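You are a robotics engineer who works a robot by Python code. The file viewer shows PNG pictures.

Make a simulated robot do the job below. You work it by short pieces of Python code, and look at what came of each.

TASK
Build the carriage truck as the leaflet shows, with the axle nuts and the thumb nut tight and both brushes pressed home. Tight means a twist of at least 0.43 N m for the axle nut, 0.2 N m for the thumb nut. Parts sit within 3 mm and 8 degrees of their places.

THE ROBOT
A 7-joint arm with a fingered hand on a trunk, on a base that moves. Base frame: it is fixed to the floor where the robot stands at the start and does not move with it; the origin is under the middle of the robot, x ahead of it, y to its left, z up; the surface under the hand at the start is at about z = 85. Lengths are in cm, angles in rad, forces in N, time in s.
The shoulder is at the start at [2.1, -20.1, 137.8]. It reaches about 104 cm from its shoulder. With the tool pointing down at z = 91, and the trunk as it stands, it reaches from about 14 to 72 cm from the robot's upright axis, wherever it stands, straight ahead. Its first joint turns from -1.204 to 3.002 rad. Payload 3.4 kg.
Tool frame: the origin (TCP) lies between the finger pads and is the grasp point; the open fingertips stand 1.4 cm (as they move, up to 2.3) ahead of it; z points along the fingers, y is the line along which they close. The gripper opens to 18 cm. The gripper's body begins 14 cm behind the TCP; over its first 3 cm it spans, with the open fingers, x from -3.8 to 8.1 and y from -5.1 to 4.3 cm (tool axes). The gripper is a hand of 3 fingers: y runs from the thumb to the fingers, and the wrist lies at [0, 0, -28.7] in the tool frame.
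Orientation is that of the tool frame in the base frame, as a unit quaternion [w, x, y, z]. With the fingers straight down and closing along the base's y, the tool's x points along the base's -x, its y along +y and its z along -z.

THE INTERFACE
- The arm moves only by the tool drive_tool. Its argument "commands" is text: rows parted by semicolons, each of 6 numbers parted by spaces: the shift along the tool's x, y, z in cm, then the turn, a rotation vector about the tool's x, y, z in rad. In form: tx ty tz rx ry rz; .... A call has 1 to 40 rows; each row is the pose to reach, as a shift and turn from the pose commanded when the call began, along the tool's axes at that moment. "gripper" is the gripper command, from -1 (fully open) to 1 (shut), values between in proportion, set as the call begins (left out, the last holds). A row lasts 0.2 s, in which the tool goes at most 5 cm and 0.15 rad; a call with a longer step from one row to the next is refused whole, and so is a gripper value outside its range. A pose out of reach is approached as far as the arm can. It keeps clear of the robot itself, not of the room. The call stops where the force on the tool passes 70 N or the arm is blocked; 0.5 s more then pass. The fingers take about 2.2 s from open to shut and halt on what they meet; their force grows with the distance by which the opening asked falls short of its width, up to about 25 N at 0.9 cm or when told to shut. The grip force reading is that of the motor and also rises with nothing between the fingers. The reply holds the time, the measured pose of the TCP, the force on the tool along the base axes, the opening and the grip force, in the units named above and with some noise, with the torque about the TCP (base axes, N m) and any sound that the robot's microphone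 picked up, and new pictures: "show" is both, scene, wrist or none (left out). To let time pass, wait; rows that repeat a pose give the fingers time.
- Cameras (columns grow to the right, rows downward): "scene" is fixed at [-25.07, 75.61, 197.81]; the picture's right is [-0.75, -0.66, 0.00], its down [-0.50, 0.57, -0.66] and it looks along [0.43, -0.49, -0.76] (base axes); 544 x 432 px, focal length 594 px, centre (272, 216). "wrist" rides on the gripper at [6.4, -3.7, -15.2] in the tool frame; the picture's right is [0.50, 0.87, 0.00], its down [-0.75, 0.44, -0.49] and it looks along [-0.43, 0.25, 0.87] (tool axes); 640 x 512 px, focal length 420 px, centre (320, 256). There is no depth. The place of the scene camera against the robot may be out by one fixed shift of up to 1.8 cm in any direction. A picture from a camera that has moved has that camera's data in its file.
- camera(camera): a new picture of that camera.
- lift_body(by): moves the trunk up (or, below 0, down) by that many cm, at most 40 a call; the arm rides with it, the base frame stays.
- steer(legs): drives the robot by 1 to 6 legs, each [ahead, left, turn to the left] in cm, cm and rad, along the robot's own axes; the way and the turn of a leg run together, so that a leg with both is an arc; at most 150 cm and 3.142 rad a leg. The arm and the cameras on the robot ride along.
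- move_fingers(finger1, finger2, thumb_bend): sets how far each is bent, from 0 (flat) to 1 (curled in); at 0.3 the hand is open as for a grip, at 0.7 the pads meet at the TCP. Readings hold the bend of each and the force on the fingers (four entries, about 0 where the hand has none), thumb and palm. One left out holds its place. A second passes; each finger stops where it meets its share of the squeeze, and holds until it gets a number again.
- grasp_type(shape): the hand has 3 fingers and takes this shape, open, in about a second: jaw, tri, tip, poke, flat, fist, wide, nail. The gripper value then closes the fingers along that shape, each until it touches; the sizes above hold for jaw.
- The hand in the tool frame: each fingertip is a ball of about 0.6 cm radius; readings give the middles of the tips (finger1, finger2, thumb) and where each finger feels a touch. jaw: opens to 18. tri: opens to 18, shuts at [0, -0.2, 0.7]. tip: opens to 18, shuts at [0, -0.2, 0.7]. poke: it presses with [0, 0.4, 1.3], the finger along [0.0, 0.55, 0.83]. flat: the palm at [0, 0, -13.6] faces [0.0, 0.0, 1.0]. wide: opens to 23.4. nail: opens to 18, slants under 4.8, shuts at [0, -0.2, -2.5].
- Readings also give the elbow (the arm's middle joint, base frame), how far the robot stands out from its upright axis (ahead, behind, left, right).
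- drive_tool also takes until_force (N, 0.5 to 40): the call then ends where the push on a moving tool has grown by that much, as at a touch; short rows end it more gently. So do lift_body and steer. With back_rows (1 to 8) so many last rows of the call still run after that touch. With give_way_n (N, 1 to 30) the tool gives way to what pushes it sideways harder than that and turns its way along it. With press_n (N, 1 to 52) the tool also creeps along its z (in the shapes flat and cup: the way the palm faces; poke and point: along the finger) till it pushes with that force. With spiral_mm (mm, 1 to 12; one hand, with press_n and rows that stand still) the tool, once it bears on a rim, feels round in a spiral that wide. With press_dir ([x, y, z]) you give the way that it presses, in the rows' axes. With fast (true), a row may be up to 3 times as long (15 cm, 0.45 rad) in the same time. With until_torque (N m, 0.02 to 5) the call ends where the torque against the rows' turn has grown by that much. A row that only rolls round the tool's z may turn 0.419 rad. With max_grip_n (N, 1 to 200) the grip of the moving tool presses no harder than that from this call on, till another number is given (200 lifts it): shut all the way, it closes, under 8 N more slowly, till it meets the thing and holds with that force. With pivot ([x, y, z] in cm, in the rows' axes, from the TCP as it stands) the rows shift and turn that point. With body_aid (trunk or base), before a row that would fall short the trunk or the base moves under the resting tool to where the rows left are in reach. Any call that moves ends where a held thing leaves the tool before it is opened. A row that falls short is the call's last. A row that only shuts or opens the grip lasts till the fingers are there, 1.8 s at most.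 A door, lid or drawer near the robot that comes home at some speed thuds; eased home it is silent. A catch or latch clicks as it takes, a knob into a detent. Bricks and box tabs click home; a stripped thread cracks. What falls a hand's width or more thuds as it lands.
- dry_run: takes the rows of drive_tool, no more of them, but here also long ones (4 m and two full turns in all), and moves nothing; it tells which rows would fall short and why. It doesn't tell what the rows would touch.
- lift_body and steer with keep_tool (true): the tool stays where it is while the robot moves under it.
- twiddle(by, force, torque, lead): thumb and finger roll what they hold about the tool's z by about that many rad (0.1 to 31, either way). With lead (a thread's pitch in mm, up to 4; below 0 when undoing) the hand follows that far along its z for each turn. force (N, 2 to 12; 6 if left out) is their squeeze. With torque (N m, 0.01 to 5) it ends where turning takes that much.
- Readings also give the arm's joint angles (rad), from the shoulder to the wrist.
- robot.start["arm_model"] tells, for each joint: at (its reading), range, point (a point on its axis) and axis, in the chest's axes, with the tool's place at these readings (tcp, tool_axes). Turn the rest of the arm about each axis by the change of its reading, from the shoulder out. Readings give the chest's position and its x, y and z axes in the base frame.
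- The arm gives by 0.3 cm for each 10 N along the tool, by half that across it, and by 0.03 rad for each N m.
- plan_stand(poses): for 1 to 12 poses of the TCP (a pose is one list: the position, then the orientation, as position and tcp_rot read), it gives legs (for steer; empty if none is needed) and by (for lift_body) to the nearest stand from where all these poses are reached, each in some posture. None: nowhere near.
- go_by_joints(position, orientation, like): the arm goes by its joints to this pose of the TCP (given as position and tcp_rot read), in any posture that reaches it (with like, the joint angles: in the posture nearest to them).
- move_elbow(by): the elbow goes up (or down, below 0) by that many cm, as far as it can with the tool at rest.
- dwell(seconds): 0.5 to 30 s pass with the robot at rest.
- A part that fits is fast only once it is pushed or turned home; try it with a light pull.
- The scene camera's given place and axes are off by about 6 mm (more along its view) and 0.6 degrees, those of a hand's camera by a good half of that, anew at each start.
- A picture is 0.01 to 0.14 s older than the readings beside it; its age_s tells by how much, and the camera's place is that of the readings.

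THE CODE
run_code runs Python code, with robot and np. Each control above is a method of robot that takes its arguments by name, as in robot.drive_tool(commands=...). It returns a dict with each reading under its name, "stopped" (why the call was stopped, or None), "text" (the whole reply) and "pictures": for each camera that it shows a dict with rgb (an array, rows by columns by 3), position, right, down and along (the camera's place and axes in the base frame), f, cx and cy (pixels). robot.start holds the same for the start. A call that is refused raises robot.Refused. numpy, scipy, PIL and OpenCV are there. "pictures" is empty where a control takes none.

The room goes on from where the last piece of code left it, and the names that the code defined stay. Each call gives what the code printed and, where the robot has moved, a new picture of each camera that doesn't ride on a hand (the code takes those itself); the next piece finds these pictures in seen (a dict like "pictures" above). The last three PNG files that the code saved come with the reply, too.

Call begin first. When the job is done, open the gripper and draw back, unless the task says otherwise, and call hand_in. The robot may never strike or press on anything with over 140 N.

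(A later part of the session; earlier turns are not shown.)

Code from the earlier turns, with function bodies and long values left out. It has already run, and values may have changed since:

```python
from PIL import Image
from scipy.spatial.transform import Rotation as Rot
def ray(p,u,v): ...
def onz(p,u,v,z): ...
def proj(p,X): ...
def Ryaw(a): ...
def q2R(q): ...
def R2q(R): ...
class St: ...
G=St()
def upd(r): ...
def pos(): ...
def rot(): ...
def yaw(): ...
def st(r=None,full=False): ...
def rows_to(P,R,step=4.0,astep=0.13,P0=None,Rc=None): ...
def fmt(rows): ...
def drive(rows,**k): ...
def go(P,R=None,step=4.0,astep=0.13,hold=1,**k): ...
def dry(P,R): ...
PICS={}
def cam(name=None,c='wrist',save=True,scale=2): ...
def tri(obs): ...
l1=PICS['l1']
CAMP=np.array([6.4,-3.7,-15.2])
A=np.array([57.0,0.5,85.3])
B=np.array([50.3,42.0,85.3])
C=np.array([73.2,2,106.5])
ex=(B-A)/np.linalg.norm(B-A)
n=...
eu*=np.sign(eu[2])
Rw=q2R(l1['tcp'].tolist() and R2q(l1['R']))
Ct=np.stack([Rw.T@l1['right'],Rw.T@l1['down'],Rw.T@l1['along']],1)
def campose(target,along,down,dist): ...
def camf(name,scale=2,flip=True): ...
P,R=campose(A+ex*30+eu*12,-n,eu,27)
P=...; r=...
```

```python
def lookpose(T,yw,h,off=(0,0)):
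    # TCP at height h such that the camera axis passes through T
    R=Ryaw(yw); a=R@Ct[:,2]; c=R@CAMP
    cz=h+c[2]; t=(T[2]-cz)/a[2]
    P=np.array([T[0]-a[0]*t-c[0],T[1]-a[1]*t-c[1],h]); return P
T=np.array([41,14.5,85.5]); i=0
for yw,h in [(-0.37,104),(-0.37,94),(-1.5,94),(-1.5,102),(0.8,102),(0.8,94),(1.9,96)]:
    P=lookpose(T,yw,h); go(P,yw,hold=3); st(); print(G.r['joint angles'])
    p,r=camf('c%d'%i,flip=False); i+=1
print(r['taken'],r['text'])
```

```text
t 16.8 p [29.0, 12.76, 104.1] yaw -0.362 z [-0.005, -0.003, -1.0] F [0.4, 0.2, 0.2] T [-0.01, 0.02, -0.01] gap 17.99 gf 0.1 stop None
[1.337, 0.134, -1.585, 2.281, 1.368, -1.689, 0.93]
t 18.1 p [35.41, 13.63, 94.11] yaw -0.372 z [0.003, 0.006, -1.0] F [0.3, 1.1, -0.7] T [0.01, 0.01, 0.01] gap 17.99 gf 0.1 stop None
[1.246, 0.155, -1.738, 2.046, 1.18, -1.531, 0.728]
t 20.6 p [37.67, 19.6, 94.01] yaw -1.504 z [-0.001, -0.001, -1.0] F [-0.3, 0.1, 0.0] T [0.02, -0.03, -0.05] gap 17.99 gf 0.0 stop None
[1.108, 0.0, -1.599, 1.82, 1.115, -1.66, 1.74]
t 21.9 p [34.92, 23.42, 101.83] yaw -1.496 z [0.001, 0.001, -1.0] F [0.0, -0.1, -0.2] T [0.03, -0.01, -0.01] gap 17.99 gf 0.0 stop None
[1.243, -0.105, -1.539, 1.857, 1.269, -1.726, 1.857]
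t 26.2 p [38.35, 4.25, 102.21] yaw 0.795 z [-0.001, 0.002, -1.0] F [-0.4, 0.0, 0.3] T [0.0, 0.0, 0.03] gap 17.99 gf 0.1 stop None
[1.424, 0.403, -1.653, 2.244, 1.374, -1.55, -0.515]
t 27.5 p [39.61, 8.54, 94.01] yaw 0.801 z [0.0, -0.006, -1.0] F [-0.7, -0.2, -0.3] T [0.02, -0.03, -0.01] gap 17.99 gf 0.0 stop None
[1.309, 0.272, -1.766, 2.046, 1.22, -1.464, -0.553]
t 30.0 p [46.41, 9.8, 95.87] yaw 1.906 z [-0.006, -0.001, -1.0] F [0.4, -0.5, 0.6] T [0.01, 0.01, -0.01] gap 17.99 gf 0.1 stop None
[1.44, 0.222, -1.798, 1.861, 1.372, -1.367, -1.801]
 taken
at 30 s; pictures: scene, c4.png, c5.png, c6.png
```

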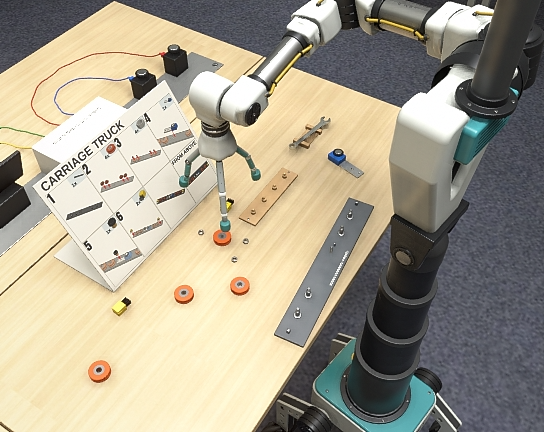

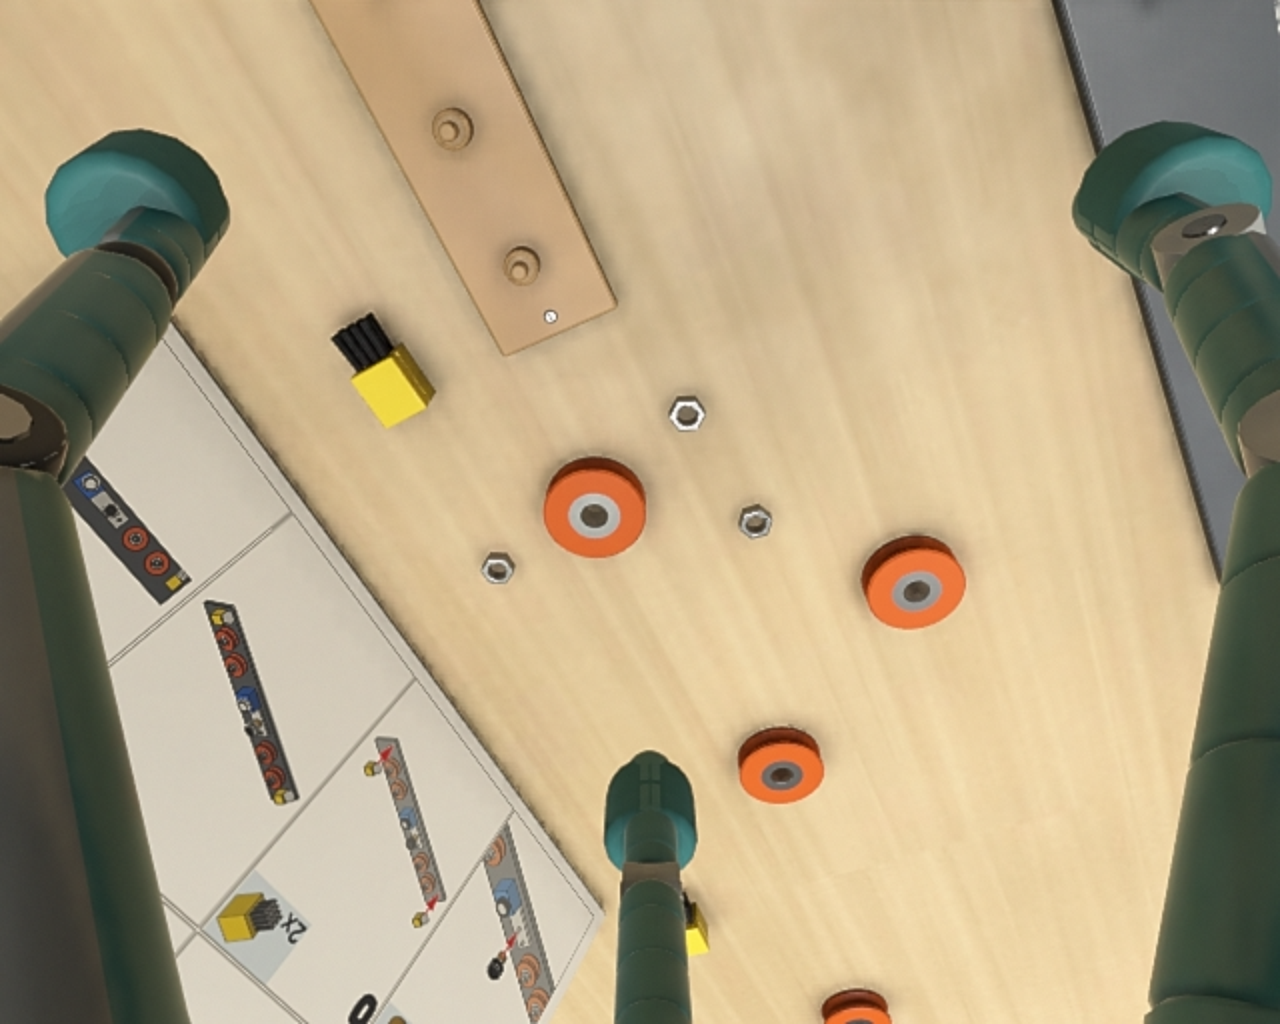

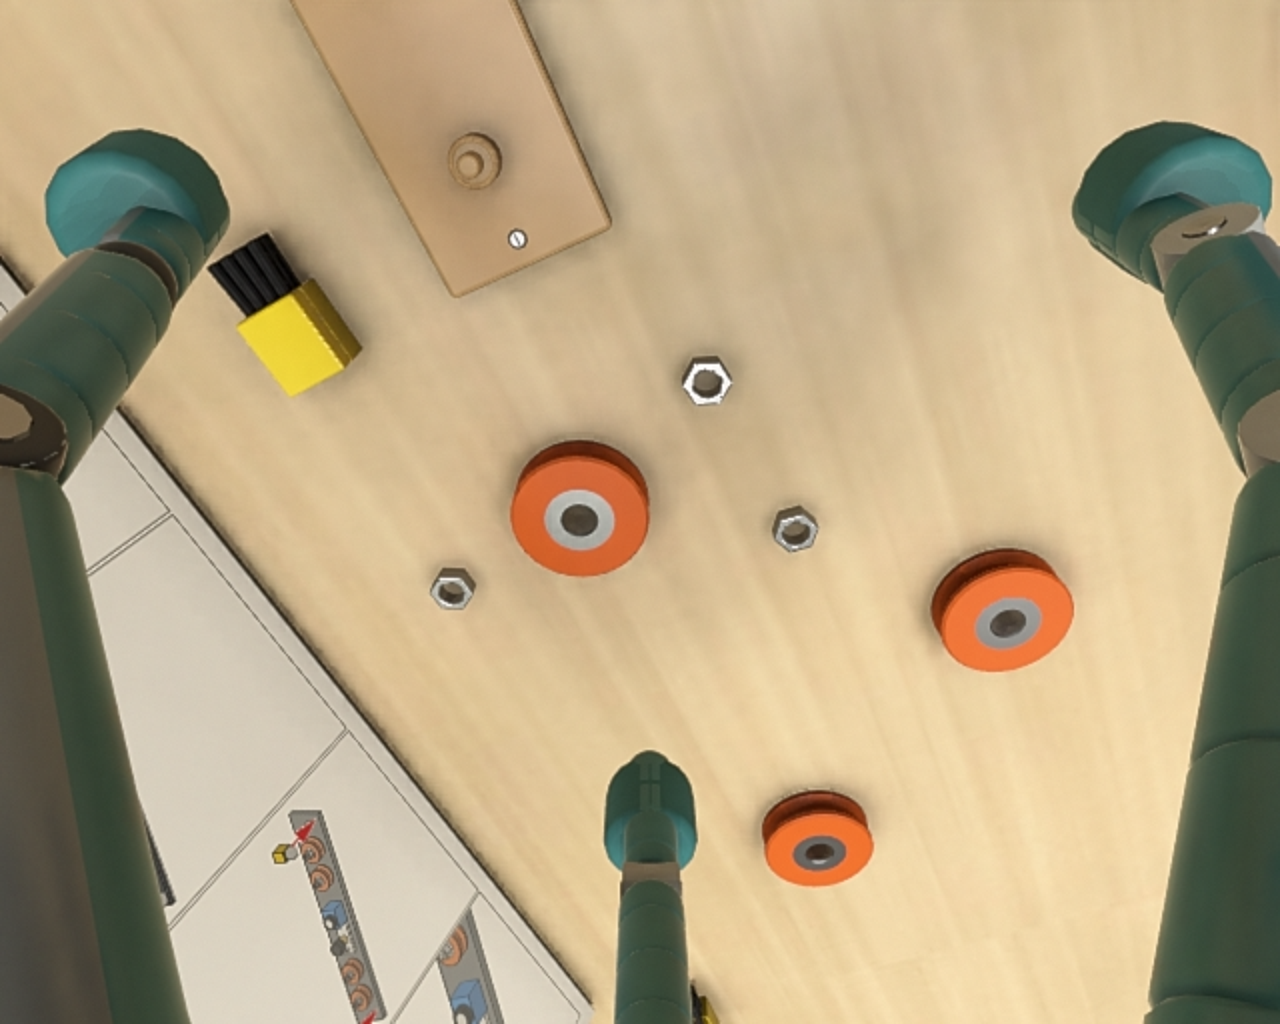

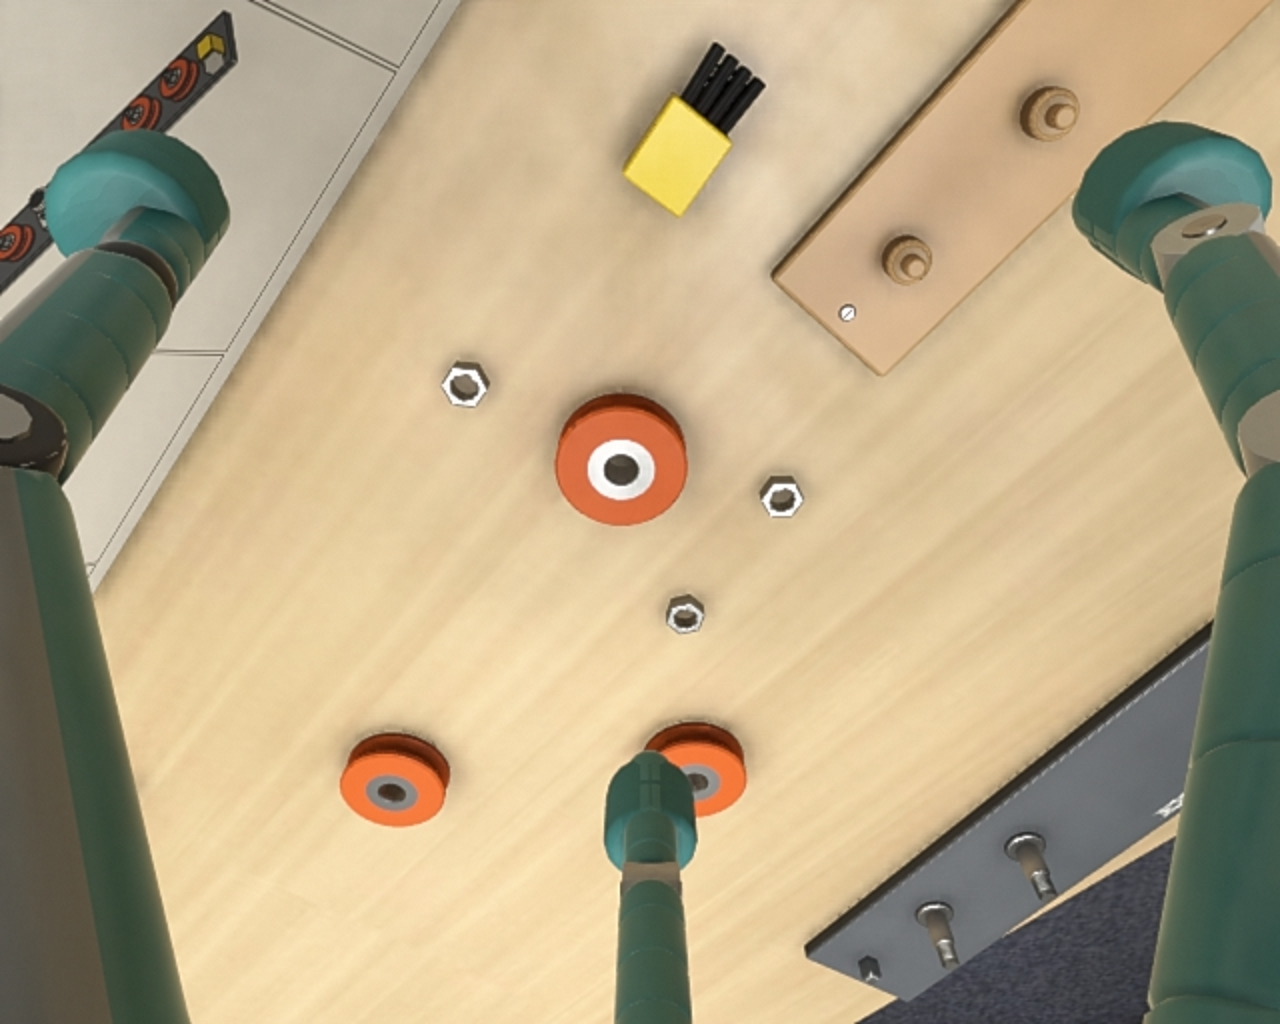

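```python
L=[];C_=[]
for i in range(6):
    r=upd(robot.dwell(seconds=0.5)); L.append(np.r_[pos(),Rot.from_matrix(rot()@Ryaw(1.9).T).as_rotvec()*100])
    p=robot.camera(camera='wrist')['pictures']['wrist']; C_.append(np.r_[p['position'],p['along']*100])
print(np.array(L)); print(np.array(C_))
from scipy import ndimage as ndi
def hubs(p):
    im=p['rgb'].astype(float); 
    o=(im[...,0]-im[...,1]>55)&(im[...,0]-im[...,2]>70)&(im[...,0]>120)
    f=ndi.binary_fill_holes(o)&~o
    lab,nn=ndi.label(f); out=[]
    for k in range(1,nn+1):
        m=lab==k
        if m.sum()<80: continue
        md=ndi.binary_dilation(m,iterations=2); ring=ndi.binary_dilation(m,iterations=4)&~md
        d=im[...,0]-im[...,1]; ref=np.median(d[ring])
        w=np.clip(1-d/ref,0,1)*md; w[ndi.binary_erosion(m,iterations=2)]=1
        yy,xx=np.mgrid[:512,:640]
        out.append(((w*xx).sum()/w.sum()+.5,(w*yy).sum()/w.sum()+.5,w.sum()))
    return out
for i in range(7):
    p=PICS['c%d'%i]
    print(i,[(np.round(h,1).tolist(),onz(p,h[0],h[1],86.4)[:2].round(2).tolist()) for h in hubs(p)])
```

```text
[[46.4   9.79 95.86  0.23  0.33  0.46]
 [46.4   9.79 95.85  0.19  0.6   0.46]
 [46.4   9.79 95.85  0.19  0.6   0.46]
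 [46.4   9.79 95.86  0.23  0.33  0.46]
 [46.4   9.79 95.86  0.23  0.33  0.46]
 [46.4   9.79 95.86  0.23  0.33  0.46]]
[[ 51.74   4.9  111.01 -37.57  32.35 -86.85]
 [ 51.74   4.89 111.   -37.57  32.36 -86.85]
 [ 51.74   4.89 111.   -37.56  32.35 -86.85]
 [ 51.74   4.89 111.   -37.56  32.35 -86.85]
 [ 51.74   4.9  111.01 -37.56  32.35 -86.85]
 [ 51.74   4.9  111.01 -37.56  32.35 -86.85]]
0 [([425.1, 160.5, 618.2], [29.96, 21.38]), ([507.8, 261.4, 391.0], [37.75, 31.35]), ([310.3, 282.3, 358.4], [42.82, 14.04])]
1 [([482.7, 94.3, 1540.9], [30.19, 21.37]), ([593.5, 250.5, 824.2], [37.98, 31.35]), ([307.2, 283.7, 734.7], [43.06, 14.03])]
2 [([216.2, 67.4, 1721.9], [30.3, 21.32]), ([342.7, 289.6, 723.3], [43.18, 14.0])]
3 [([426.4, 66.1, 979.9], [38.14, 31.37]), ([250.7, 124.8, 801.8], [30.34, 21.4]), ([337.9, 281.3, 410.3], [43.22, 14.1])]
4 [([297.3, 257.9, 452.8], [42.75, 13.74]), ([458.5, 295.7, 378.1], [29.87, 21.09]), ([391.1, 387.9, 230.8], [37.67, 30.99])]
5 [([289.8, 260.0, 828.8], [42.89, 13.78]), ([504.2, 311.6, 651.8], [29.97, 21.19]), ([409.8, 426.6, 358.4], [37.81, 31.12])]
6 [([310.5, 234.8, 805.3], [42.72, 13.49]), ([195.9, 396.5, 357.5], [37.63, 30.72])]
at 33 s; pictures: scene
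```

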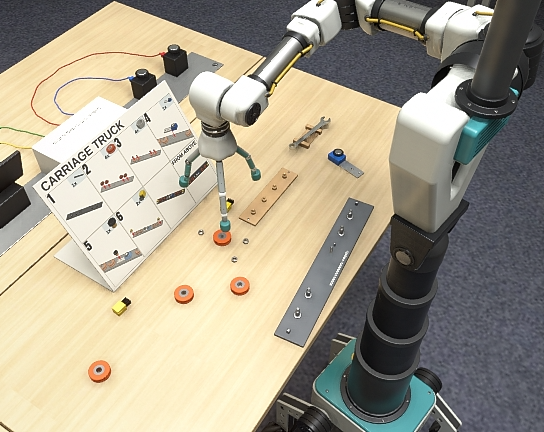

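```python
from scipy.optimize import least_squares
def corr(p,x):
    Cw=np.stack([p['right'],p['down'],p['along']],1); U,_,V=np.linalg.svd(Cw); Cw=U@V
    q=dict(p); q['position']=p['position']+Cw@x[:3]; C2=Cw@Rot.from_rotvec(x[3:6]).as_matrix()
    q['right'],q['down'],q['along']=C2.T; 
    if len(x)>6: q['f']=p['f']*(1+x[6])
    return q
F0=np.array([[30.1,21.3,86.4],[37.9,31.2,86.4],[43,13.9,86.4]])
OBS=[]
for nm in ['c%d'%i for i in range(7)]+['l1']:
    p=PICS[nm]
    for h in hubs(p):
        X=onz(p,h[0],h[1],86.4); d=np.linalg.norm(F0-X,axis=1); k=d.argmin()
        if d[k]<1.5: OBS.append((nm,k,h[0],h[1]))
def res(x):
    Fp=x[6:].reshape(-1,3)
    return np.r_[np.concatenate([proj(corr(PICS[nm],x[:6]),Fp[k])-[u,v] for nm,k,u,v in OBS]),x[:3]/0.4*0.5,x[3:6]/0.006*0.5]
sol=least_squares(res,np.r_[np.zeros(6),F0.ravel()])
np.set_printoptions(precision=3)
print(sol.x[:6],sol.x[6:].reshape(-1,3)); print(sol.fun[:-6].reshape(-1,2).round(1).tolist())
J=sol.jac; print(np.sqrt(np.diag(np.linalg.inv(J.T@J)))*0.5)
```

```text
[-0.103 -0.246 -0.413 -0.009 -0.005  0.012] [[30.089 21.4   86.371]
 [38.093 31.297 86.536]
 [43.049 13.73  86.402]]
[[1.0, 0.3], [0.3, 0.5], [-0.1, 0.2], [0.9, -0.9], [-0.1, -0.5], [-0.3, -1.0], [0.7, 1.4], [-0.4, 1.1], [-0.4, 1.2], [-0.3, -0.2], [-0.7, 0.5], [0.2, -0.0], [0.1, -0.1], [0.4, 0.0], [1.6, 0.2], [-0.2, -0.7], [1.1, -1.0], [-2.6, -0.9], [-2.2, -0.2], [0.8, -0.3], [-0.0, -0.0]]
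[0.053 0.205 0.343 0.001 0.002 0.002 0.041 0.037 0.403 0.045 0.048 0.402 0.017 0.016 0.405]
at 33 s; pictures: none, as the robot has not moved
```

```python
CAL=sol.x[:6].copy()
def cp(nm): return corr(PICS[nm] if isinstance(nm,str) else nm,CAL)
go([34,8,100],-0.37)
def grip(g,n=1,**k): return drive([np.zeros(6)]*n,gripper=g,**k)
for sh in ['jaw','tip','nail']:
    r=upd(robot.grasp_type(shape=sh))
    for g in [0.3,0.6,0.8,1.0]:
        r=grip(g,2); print(sh,g,r['finger_gap'],r['fingertips'],r['bend'],r['finger_force'],r['position'])
        if g==0.8: camf('h_'+sh,flip=False)
```

```text
jaw 0.3 6.18 [[3.26, 1.84, 0.7], [-3.14, 1.92, 0.67], [0.07, -3.82, 0.72]] [0.56, 0.56, 0.56] 0.1 [34.08, 8.12, 99.98]
jaw 0.6 3.66 [[2.05, 1.17, 0.67], [-2.11, 1.22, 0.65], [-0.05, -2.55, 0.75]] [0.62, 0.62, 0.62] 0.1 [34.08, 8.12, 99.98]
jaw 0.8 1.78 [[1.31, 0.71, 0.73], [-1.39, 0.74, 0.7], [-0.01, -1.44, 0.73]] [0.66, 0.66, 0.66] 0.0 [34.08, 8.12, 99.98]
jaw 1.0 0.0 [[0.34, 0.37, 0.76], [-0.37, 0.41, 0.68], [0.03, -0.15, 0.66]] [0.7, 0.7, 0.72] 24.8 [34.08, 8.12, 99.98]
tip 0.3 6.36 [[3.16, 1.92, 0.71], [-3.27, 2.0, 0.7], [-0.02, -3.83, 0.7]] [0.56, 0.56, 0.56] 0.1 [34.08, 8.12, 99.98]
tip 0.6 3.62 [[1.94, 1.17, 0.69], [-2.04, 1.19, 0.65], [0.01, -2.37, 0.67]] [0.62, 0.62, 0.62] 0.0 [34.08, 8.12, 99.98]
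tip 0.8 1.48 [[0.88, 0.55, 0.56], [-1.05, 0.45, 0.56], [-0.02, -1.35, 0.67]] [0.68, 0.68, 0.66] 0.0 [34.08, 8.12, 99.98]
tip 1.0 0.02 [[0.29, 0.36, 0.69], [-0.38, 0.18, 0.7], [0.04, -0.33, 0.56]] [0.71, 0.7, 0.72] 25.2 [34.08, 8.12, 99.98]
nail 0.3 6.36 [[3.11, 1.79, -0.36], [-3.04, 1.78, -0.48], [0.0, -3.67, -0.4]] [0.58, 0.58, 0.48] 0.0 [34.08, 8.12, 99.98]
nail 0.6 3.69 [[2.21, 1.27, -2.48], [-2.23, 1.12, -2.53], [-0.01, -2.39, -2.44]] [0.67, 0.67, 0.48] 0.1 [34.08, 8.12, 99.98]
nail 0.8 1.79 [[1.15, 0.73, -2.43], [-1.32, 0.7, -2.54], [0.02, -1.49, -2.49]] [0.72, 0.72, 0.48] 0.0 [34.08, 8.12, 99.98]
nail 1.0 0.01 [[0.45, 0.19, -2.55], [-0.37, 0.22, -2.55], [0.01, -0.3, -2.59]] [0.75, 0.75, 0.5] 25.8 [34.08, 8.12, 99.98]
at 59 s; pictures: scene, h_jaw.png, h_tip.png, h_nail.png
```

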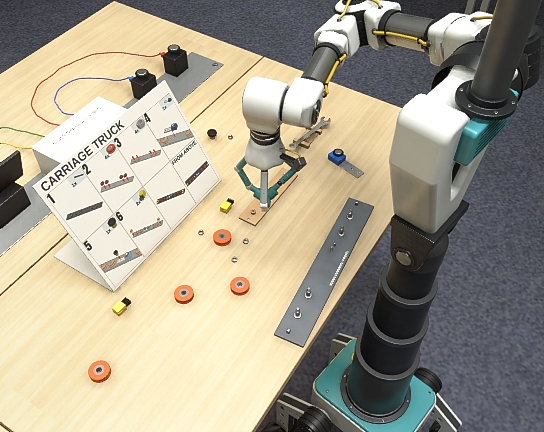

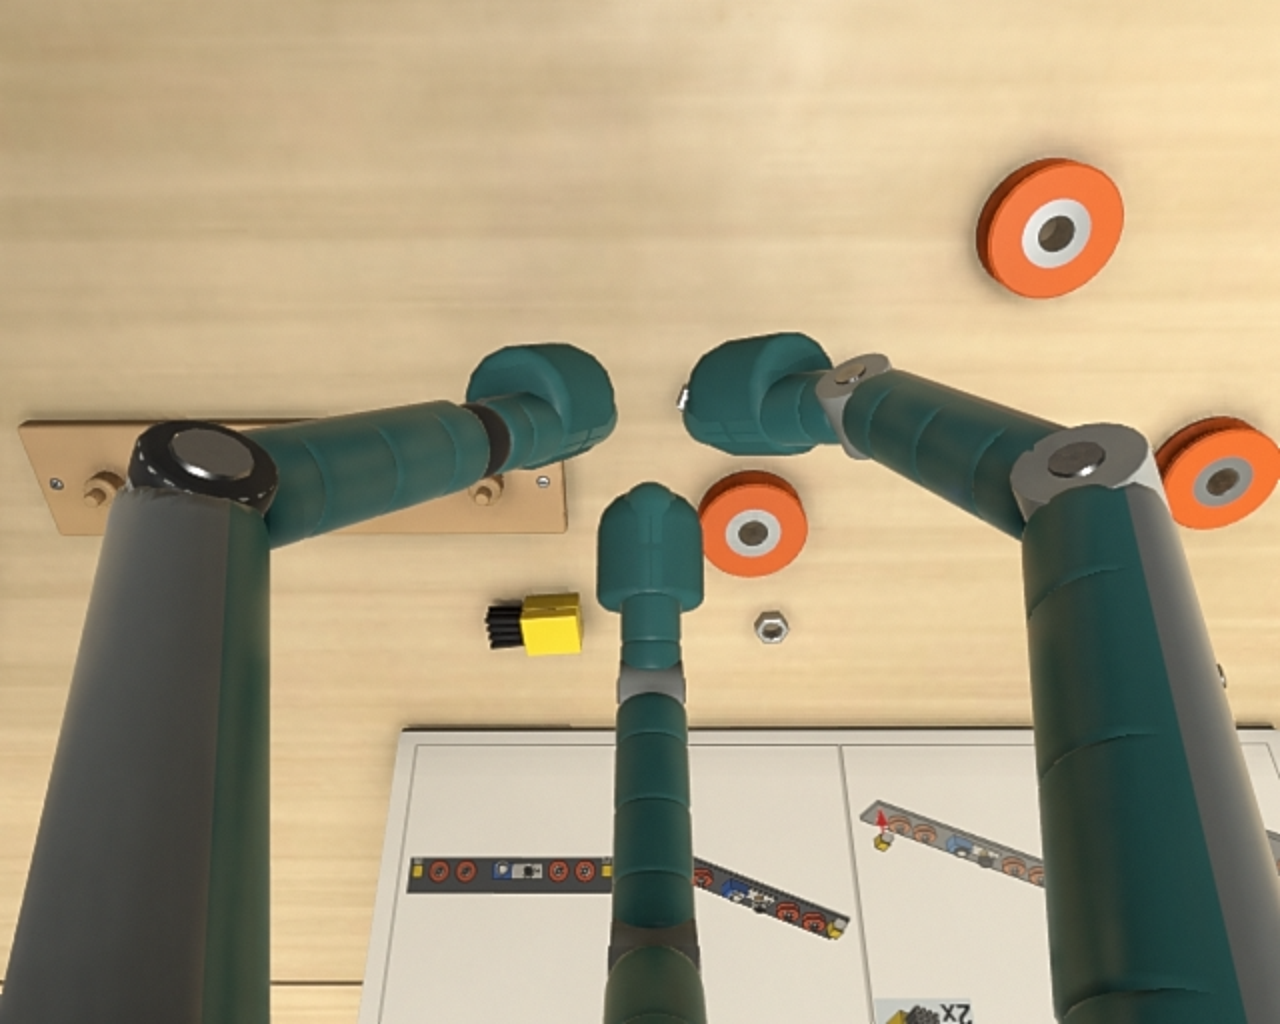

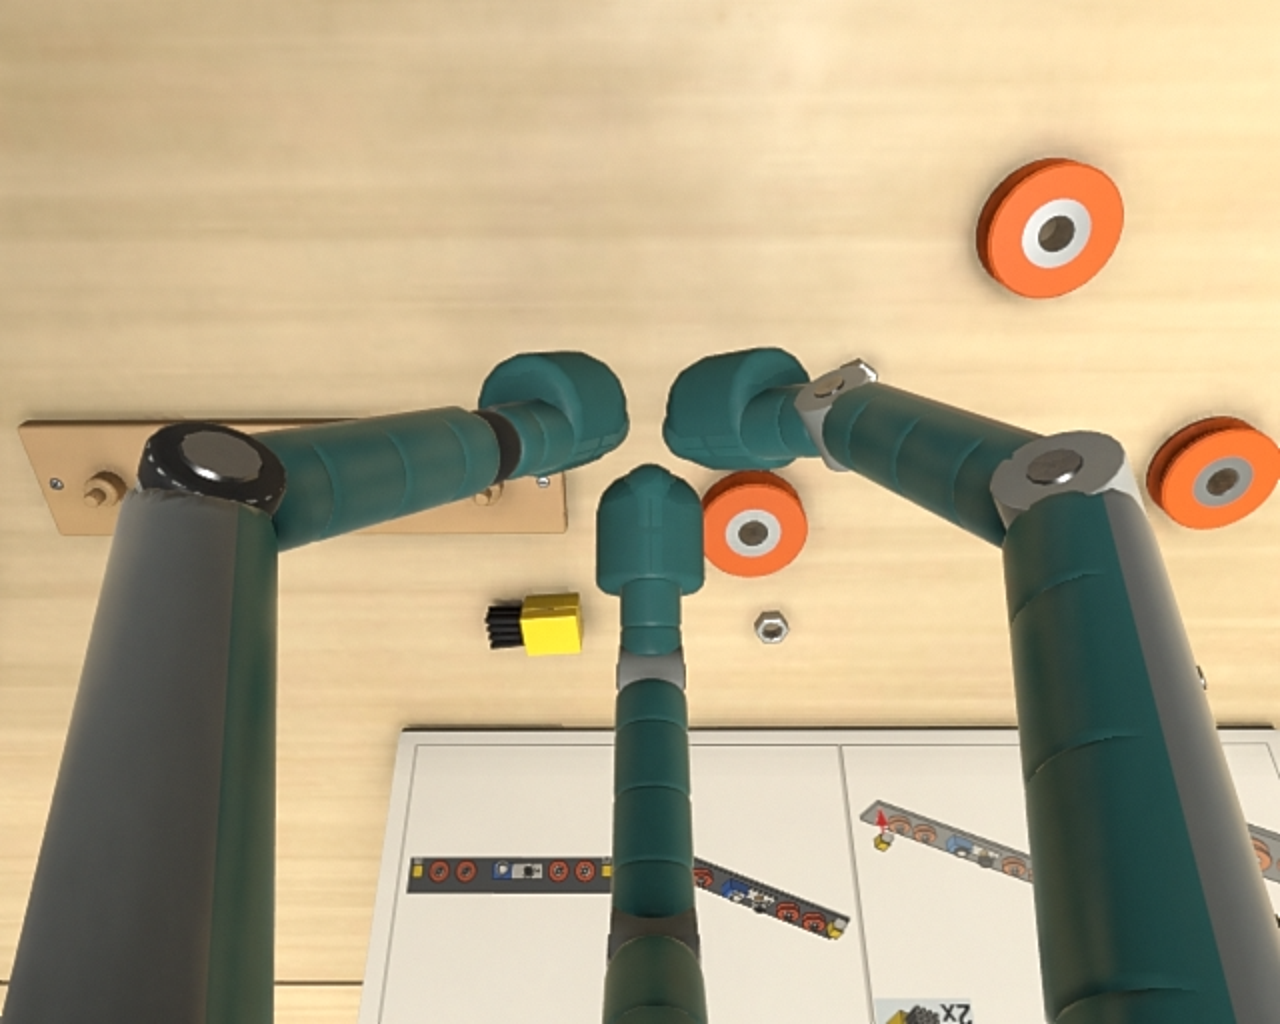

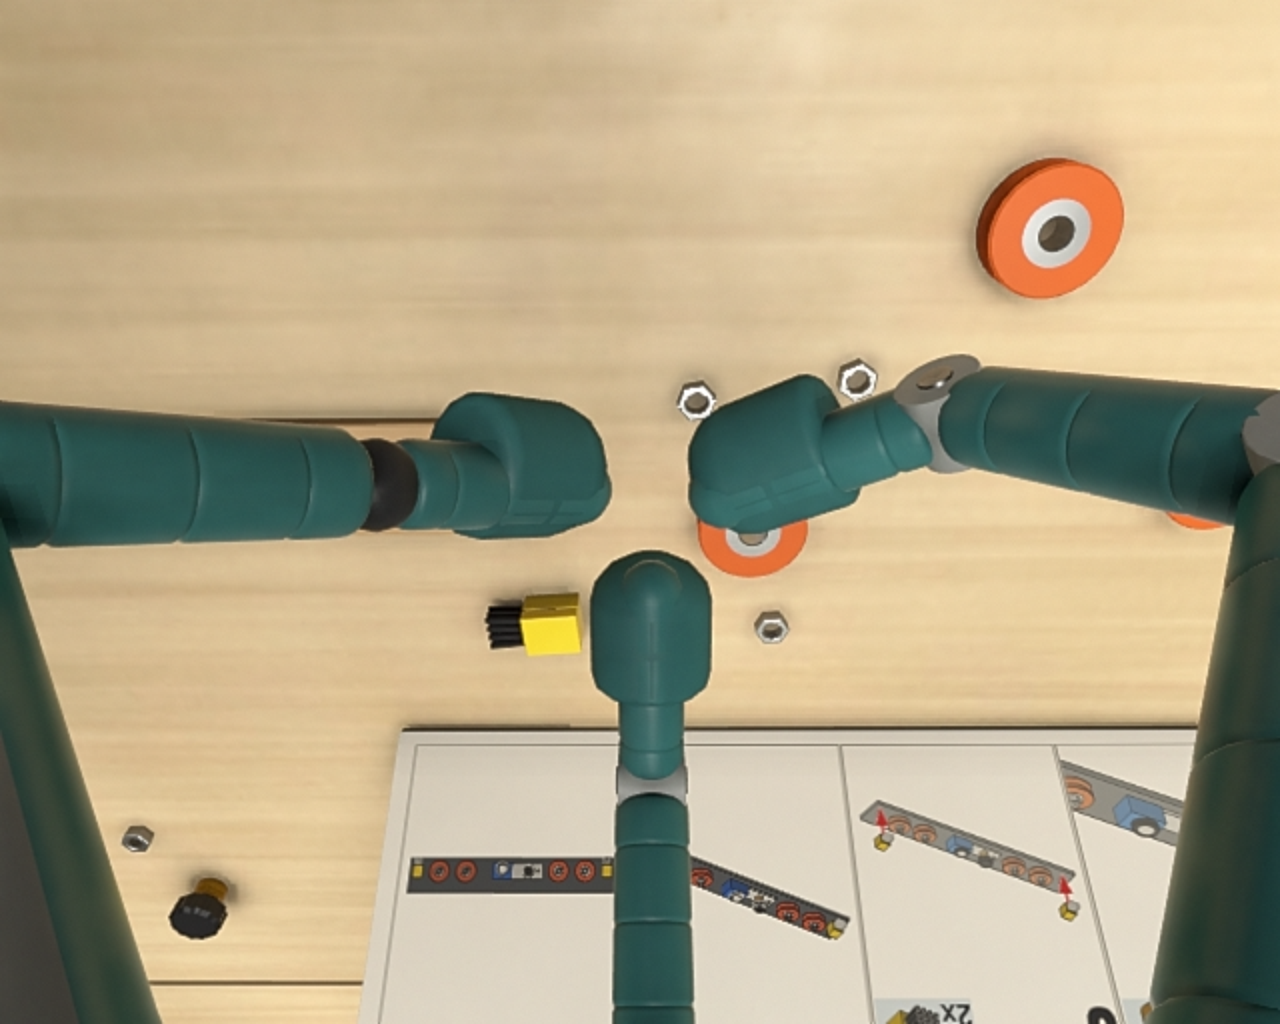

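```python
def gv(gap): return float(np.clip(1-gap/9,-1,1))
upd(robot.grasp_type(shape='jaw')); grip(gv(4),2)
go([32,3,88.5],-0.37); st()
r=drive([[0,0,0.15*i,0,0,0] for i in range(1,25)],until_force=2.5); st(full=True)
r=upd(robot.dwell(seconds=1)); st()
go(pos()+[0,0,8]); grip(-1,2); st()
```

```text
t 63.4 p [31.85, 2.93, 88.38] yaw -0.368 z [0.003, 0.004, -1.0] F [0.7, -0.2, -0.2] T [0.0, 0.01, 0.02] gap 3.94 gf 0.1 stop None
t 67.2 p [32.08, 2.91, 86.54] yaw -0.368 z [0.004, 0.001, -1.0] F [-0.3, -0.7, -0.9] T [0.0, -0.03, 0.01] gap 4.09 gf 0.0 stop stopped in row 16: the force on the tool changed by as much as was asked; the commanded pose now lies on the row's line, as far along as the tool got
time: 67.2
position: [32.08, 2.91, 86.54]
tcp_rot: [0.002, 0.183, 0.983, 0.001]
wrist_force: [-0.3, -0.7, -0.9]
wrist_torque: [0.0, -0.03, 0.01]
finger_gap: 4.09
finger_force: 0.0
shape: jaw
bend: [0.61, 0.61, 0.61]
finger forces: [0.2, 0.1, 0.0, 0.0, 0.0, 0.0]
fingertips: [[2.31, 1.42, 0.66], [-2.3, 1.29, 0.74], [0.07, -2.78, 0.66]]
joint angles: [1.086, 0.424, -1.861, 2.213, 0.913, -1.48, 0.688]
elbow: [33.76, -33.06, 120.34]
joints allow a turn about the tool's z of: [2.793, -4.189]
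trunk travel left (down, up): [-49.0, 5.3]
robot x, y, heading: [0.3, -0.14, -0.002]
stands out: [42.2, 28.2, 26.2, 40.6]
chest position: [0.38, -0.33, 138.35]
chest axes: [[1.0, 0.0, -0.0039], [0.0, 1.0, 0.0027], [0.0039, -0.0027, 1.0]]
stopped in row 16: the force on the tool changed by as much as was asked; the commanded pose now lies on the row's line, as far along as the tool got
t 68.2 p [31.73, 2.79, 86.52] yaw -0.368 z [0.004, 0.001, -1.0] F [-0.7, -0.9, -0.6] T [-0.01, -0.01, 0.01] gap 3.98 gf 0.1 stop None
t 71.1 p [31.88, 3.14, 94.4] yaw -0.368 z [0.004, 0.001, -1.0] F [1.1, 0.2, 0.2] T [0.03, -0.02, 0.0] gap 17.99 gf 0.0 stop None
at 71 s; pictures: scene
```

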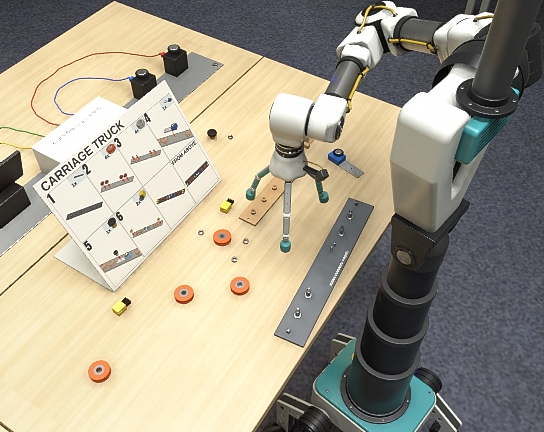

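```python
T=np.array([16,18,86.5]); 
P=lookpose(T,2.4,96); print(P); dry(P,2.4)
P=lookpose(T,-0.37,96); print(P); dry(P,-0.37)
go([25,10,96],0.3,hold=0); st()
for i in range(6): upd(robot.dwell(seconds=0.5)); print(G.r['time'],G.r['position'],G.r['chest position'],G.r['robot x, y, heading'])
```

```text
[22.438 16.52  96.   ]
every row is in reach
fingertips at the last pose, as now bent (base frame): [[25.3, 7.2, 95.4], [13.1, 18.4, 95.4], [29.0, 23.4, 95.3]]
[ 9.464 17.042 96.   ]
every row is in reach
fingertips at the last pose, as now bent (base frame): [[3.5, 24.4, 95.4], [19.0, 18.3, 95.4], [6.0, 8.0, 95.3]]
t 72.8 p [25.08, 9.84, 96.06] yaw 0.295 z [0.0, -0.002, -1.0] F [0.4, 0.0, 0.2] T [-0.02, -0.01, 0.0] gap 17.99 gf 0.0 stop None
73.3 [25.05, 9.8, 96.07] [0.35, -0.43, 138.45] [0.3, -0.14, -0.002]
73.8 [25.05, 9.82, 96.08] [0.36, -0.44, 138.45] [0.3, -0.14, -0.002]
74.3 [25.05, 9.82, 96.08] [0.36, -0.45, 138.45] [0.3, -0.14, -0.002]
74.8 [25.05, 9.82, 96.08] [0.36, -0.45, 138.45] [0.3, -0.14, -0.002]
75.3 [25.05, 9.83, 96.08] [0.36, -0.45, 138.45] [0.3, -0.14, -0.002]
75.8 [25.05, 9.83, 96.08] [0.36, -0.45, 138.45] [0.3, -0.14, -0.002]
at 76 s; pictures: scene
```

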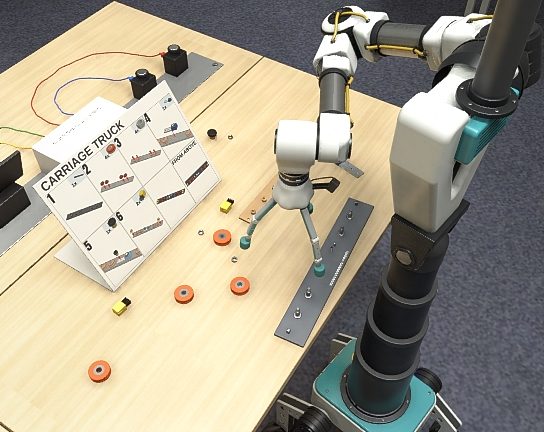

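```python
go(lookpose([15.5,18,86.5],0.9,95),0.9,hold=3); st(); camf('p0',flip=False)
go(lookpose([15.5,18,86.5],2.4,95),2.4,hold=3); st(); camf('p1',flip=False)
go(lookpose([21,-1,86.5],2.4,95),2.4,hold=3); st(); camf('p2',flip=False)
print(G.r['joint angles'])
```

```text
t 77.5 p [14.55, 11.93, 94.95] yaw 0.907 z [0.002, 0.001, -1.0] F [-1.0, 1.1, -1.4] T [0.02, 0.02, -0.01] gap 17.99 gf 0.1 stop None
t 80.6 p [21.37, 16.61, 95.09] yaw 2.396 z [-0.006, 0.0, -1.0] F [0.0, -0.3, 0.5] T [0.01, -0.01, 0.01] gap 17.99 gf 0.0 stop None
t 83.2 p [26.65, -1.01, 94.85] yaw 2.399 z [0.001, 0.002, -1.0] F [0.3, 0.3, 0.1] T [-0.02, -0.01, -0.01] gap 17.99 gf 0.0 stop None
[0.67, 0.476, -1.384, 2.51, 0.838, -2.009, -2.187]
at 83 s; pictures: scene, p0.png, p1.png, p2.png
```

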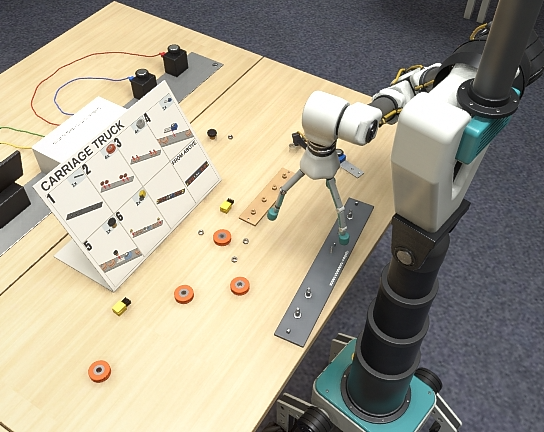

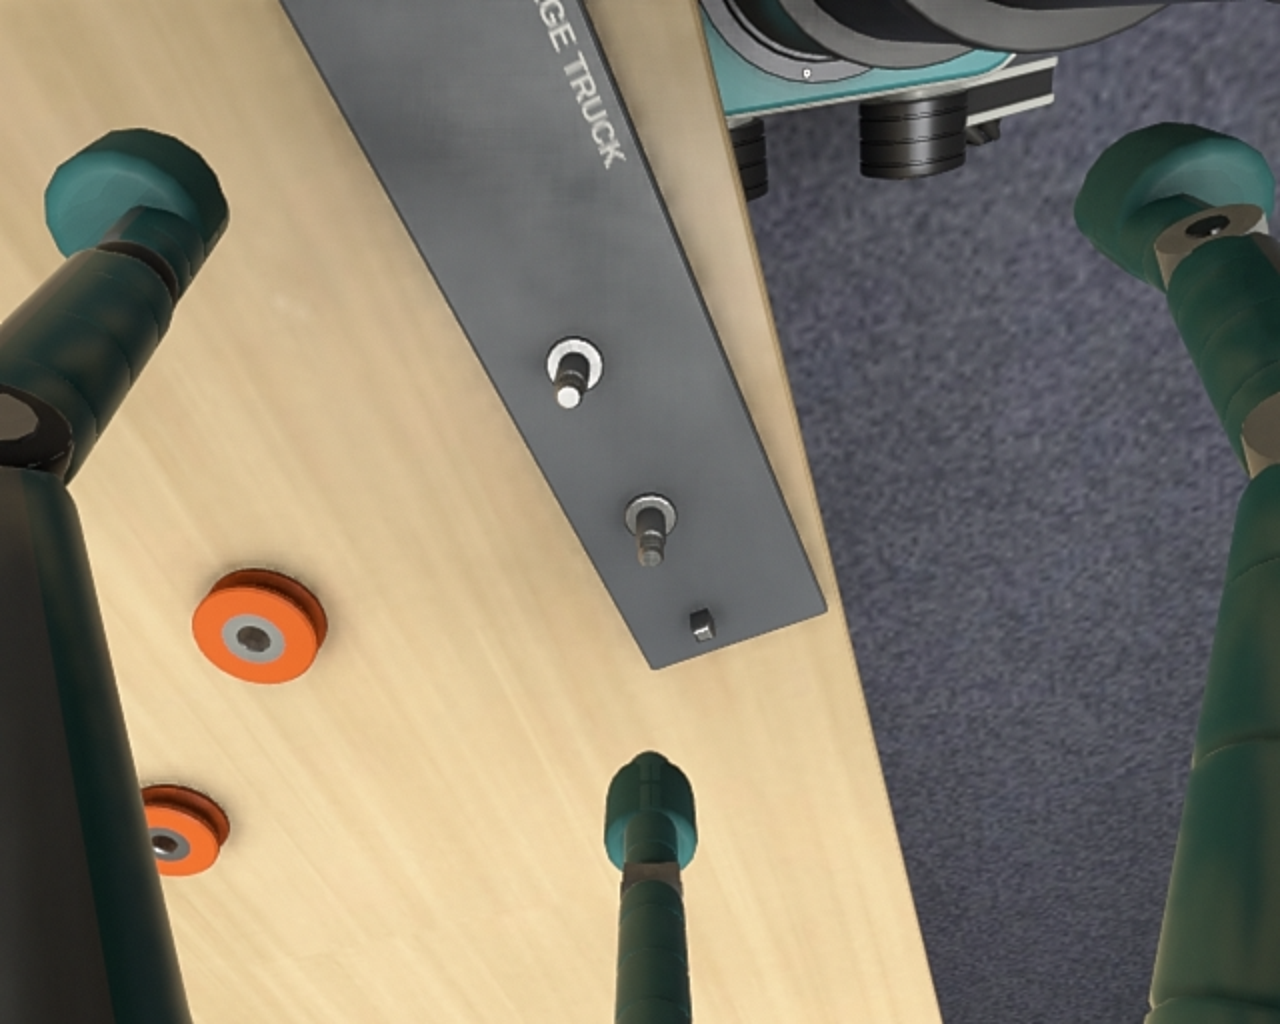

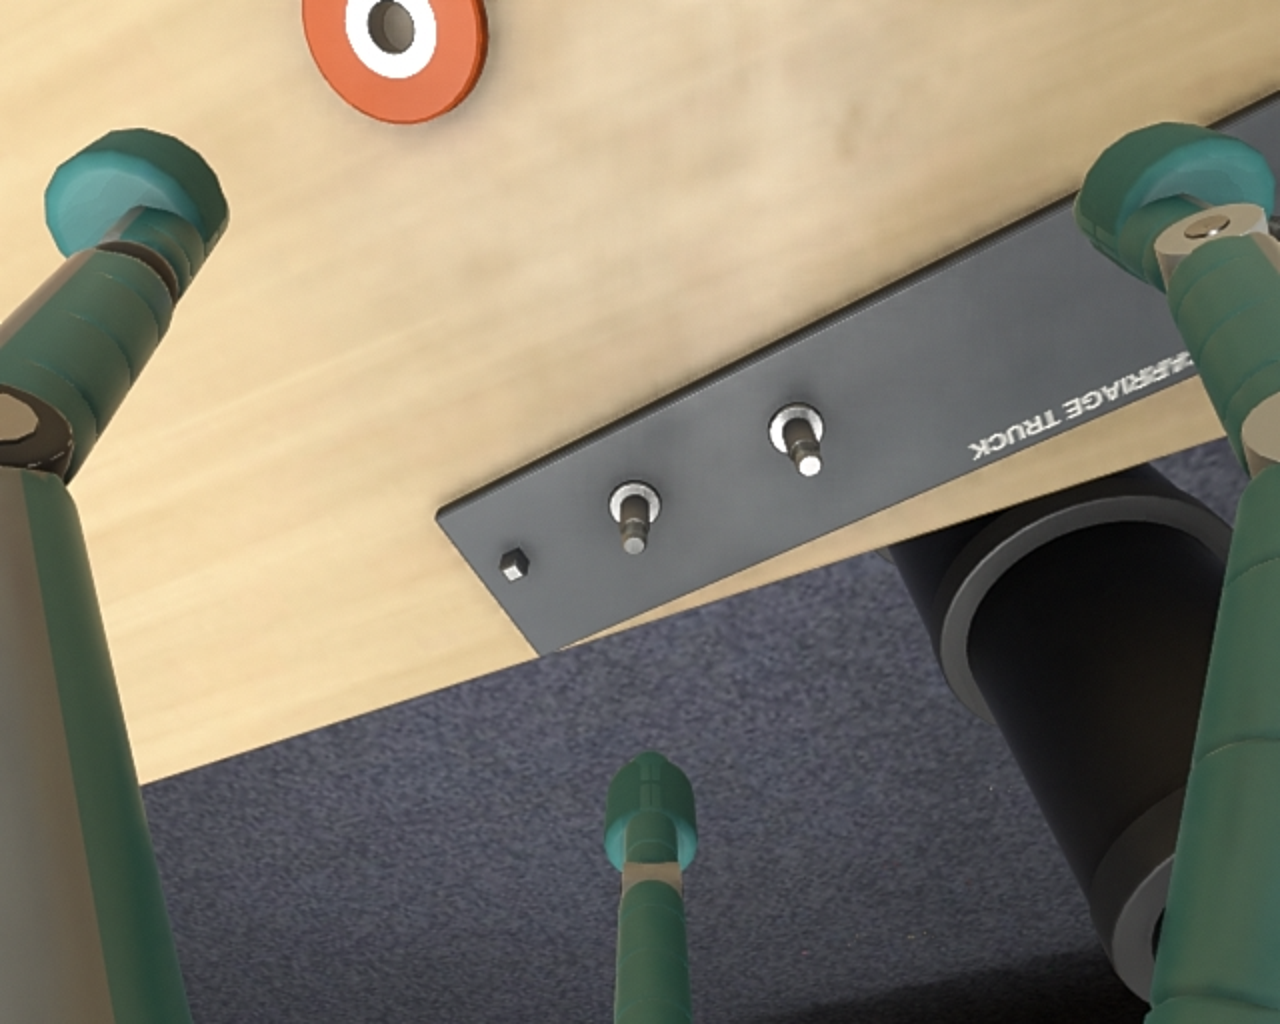

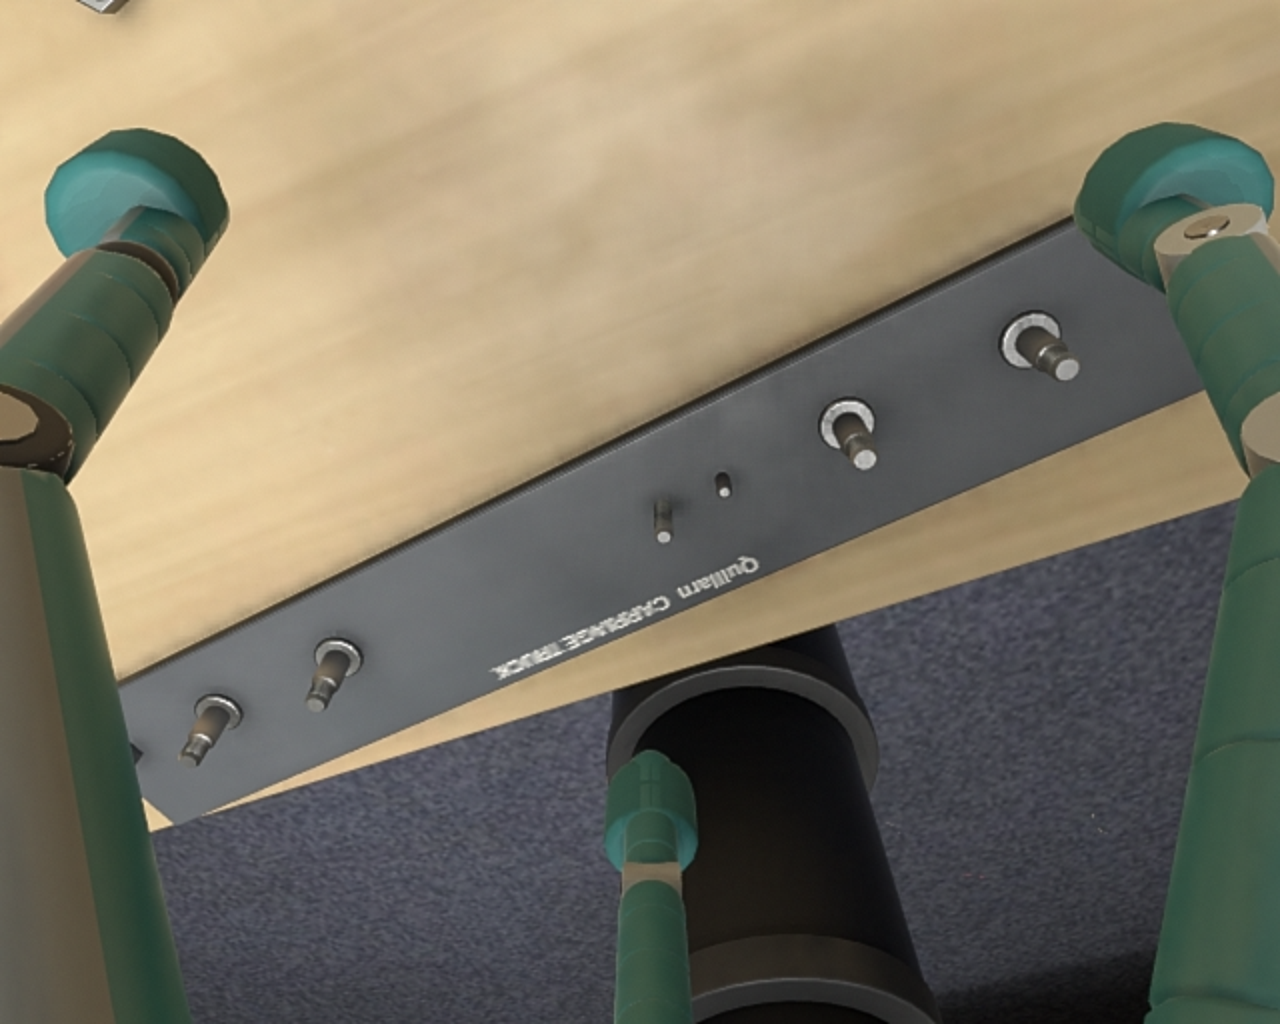

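```python
go([38,3,103],1.0); st(); print(G.r['joint angles'])
r=upd(robot.steer(legs=[[-15,0,0],[0,12,0]])); st(full=True)
```

```text
t 85.9 p [37.78, 3.15, 102.93] yaw 1.003 z [0.002, -0.008, -1.0] F [-0.5, 0.2, 0.5] T [0.03, 0.02, 0.0] gap 17.99 gf 0.0 stop None
[1.218, 0.417, -1.452, 2.274, 1.302, -1.765, -0.761]
t 88.9 p [22.91, 15.43, 103.08] yaw 1.002 z [0.003, -0.005, -1.0] F [-0.5, -0.2, -0.2] T [0.0, -0.03, -0.02] gap 17.99 gf 0.0 stop None
time: 88.9
position: [22.91, 15.43, 103.08]
tcp_rot: [0.0, -0.48, 0.877, -0.003]
wrist_force: [-0.5, -0.2, -0.2]
wrist_torque: [0.0, -0.03, -0.02]
finger_gap: 17.99
finger_force: 0.0
shape: jaw
bend: [0.3, 0.3, 0.29]
finger forces: [0.1, 0.0, 0.1, 0.0, 0.0, 0.0]
fingertips: [[8.27, 4.69, 0.74], [-8.39, 4.81, 0.67], [0.05, -9.59, 0.82]]
joint angles: [1.211, 0.471, -1.44, 2.313, 1.297, -1.751, -0.78]
elbow: [21.0, -22.85, 126.35]
trunk travel left (down, up): [-49.0, 5.2]
robot x, y, heading: [-15.25, 12.03, 0.001]
stands out: [46.9, 29.0, 26.8, 39.6]
chest position: [-14.63, 13.96, 138.4]
chest axes: [[1.0, -0.0003, -0.0042], [0.0003, 0.9999, -0.015], [0.0042, 0.015, 0.9999]]
at 89 s; pictures: scene
```

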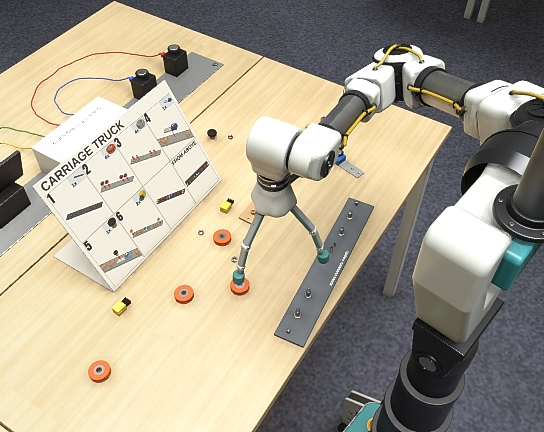

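```python
for i in range(4): upd(robot.dwell(seconds=1)); print(G.r['time'],G.r['position'],G.r['chest position'],G.r['robot x, y, heading'])
go(lookpose([36,21,86],0.3,97),0.3,hold=3); st(); camf('d0',flip=False)
for h in hubs(PICS['d0']): print(onz(cp('d0'),h[0],h[1],86.4))
go(lookpose([21,-3,86],0.3,95),0.3,hold=3); st(); camf('p3',flip=False); print(G.r['joint angles'])
go(lookpose([23,-9,86],-1.3,95),-1.3,hold=3); st(); camf('p4',flip=False); print(G.r['joint angles'])
```

```text
89.9 [22.71, 12.09, 103.07] [-14.75, 9.38, 138.37] [-14.72, 11.51, -0.002]
90.9 [22.61, 11.97, 103.1] [-14.72, 7.3, 138.35] [-15.15, 11.76, 0.002]
91.9 [22.77, 14.92, 103.05] [-14.57, 9.64, 138.38] [-14.88, 12.1, 0.002]
92.9 [22.71, 17.62, 103.06] [-14.58, 13.56, 138.26] [-14.89, 12.71, -0.002]
t 95.3 p [30.74, 11.57, 96.91] yaw 0.293 z [0.004, 0.029, -1.0] F [0.2, -0.3, -0.5] T [0.07, 0.03, -0.03] gap 17.99 gf 0.0 stop None
[30.061 21.674 86.4  ]
[43.061 14.055 86.4  ]
[38.107 31.751 86.4  ]
[36.894 53.511 86.4  ]
[37.483 56.519 86.4  ]
t 98.1 p [18.2, -3.19, 95.68] yaw 0.307 z [-0.001, -0.022, -1.0] F [-0.2, 0.9, 0.3] T [-0.07, 0.0, 0.0] gap 17.99 gf 0.0 stop None
[0.367, 0.74, -0.829, 2.512, 0.86, -2.028, -0.602]
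t 102.5 p [18.33, -5.93, 94.88] yaw -1.303 z [-0.006, 0.009, -1.0] F [0.5, 0.5, -0.1] T [0.01, 0.0, -0.02] gap 17.99 gf 0.0 stop None
[0.463, 0.909, -0.937, 2.508, 0.941, -1.831, 1.03]
at 102 s; pictures: scene, d0.png, p3.png, p4.png
```

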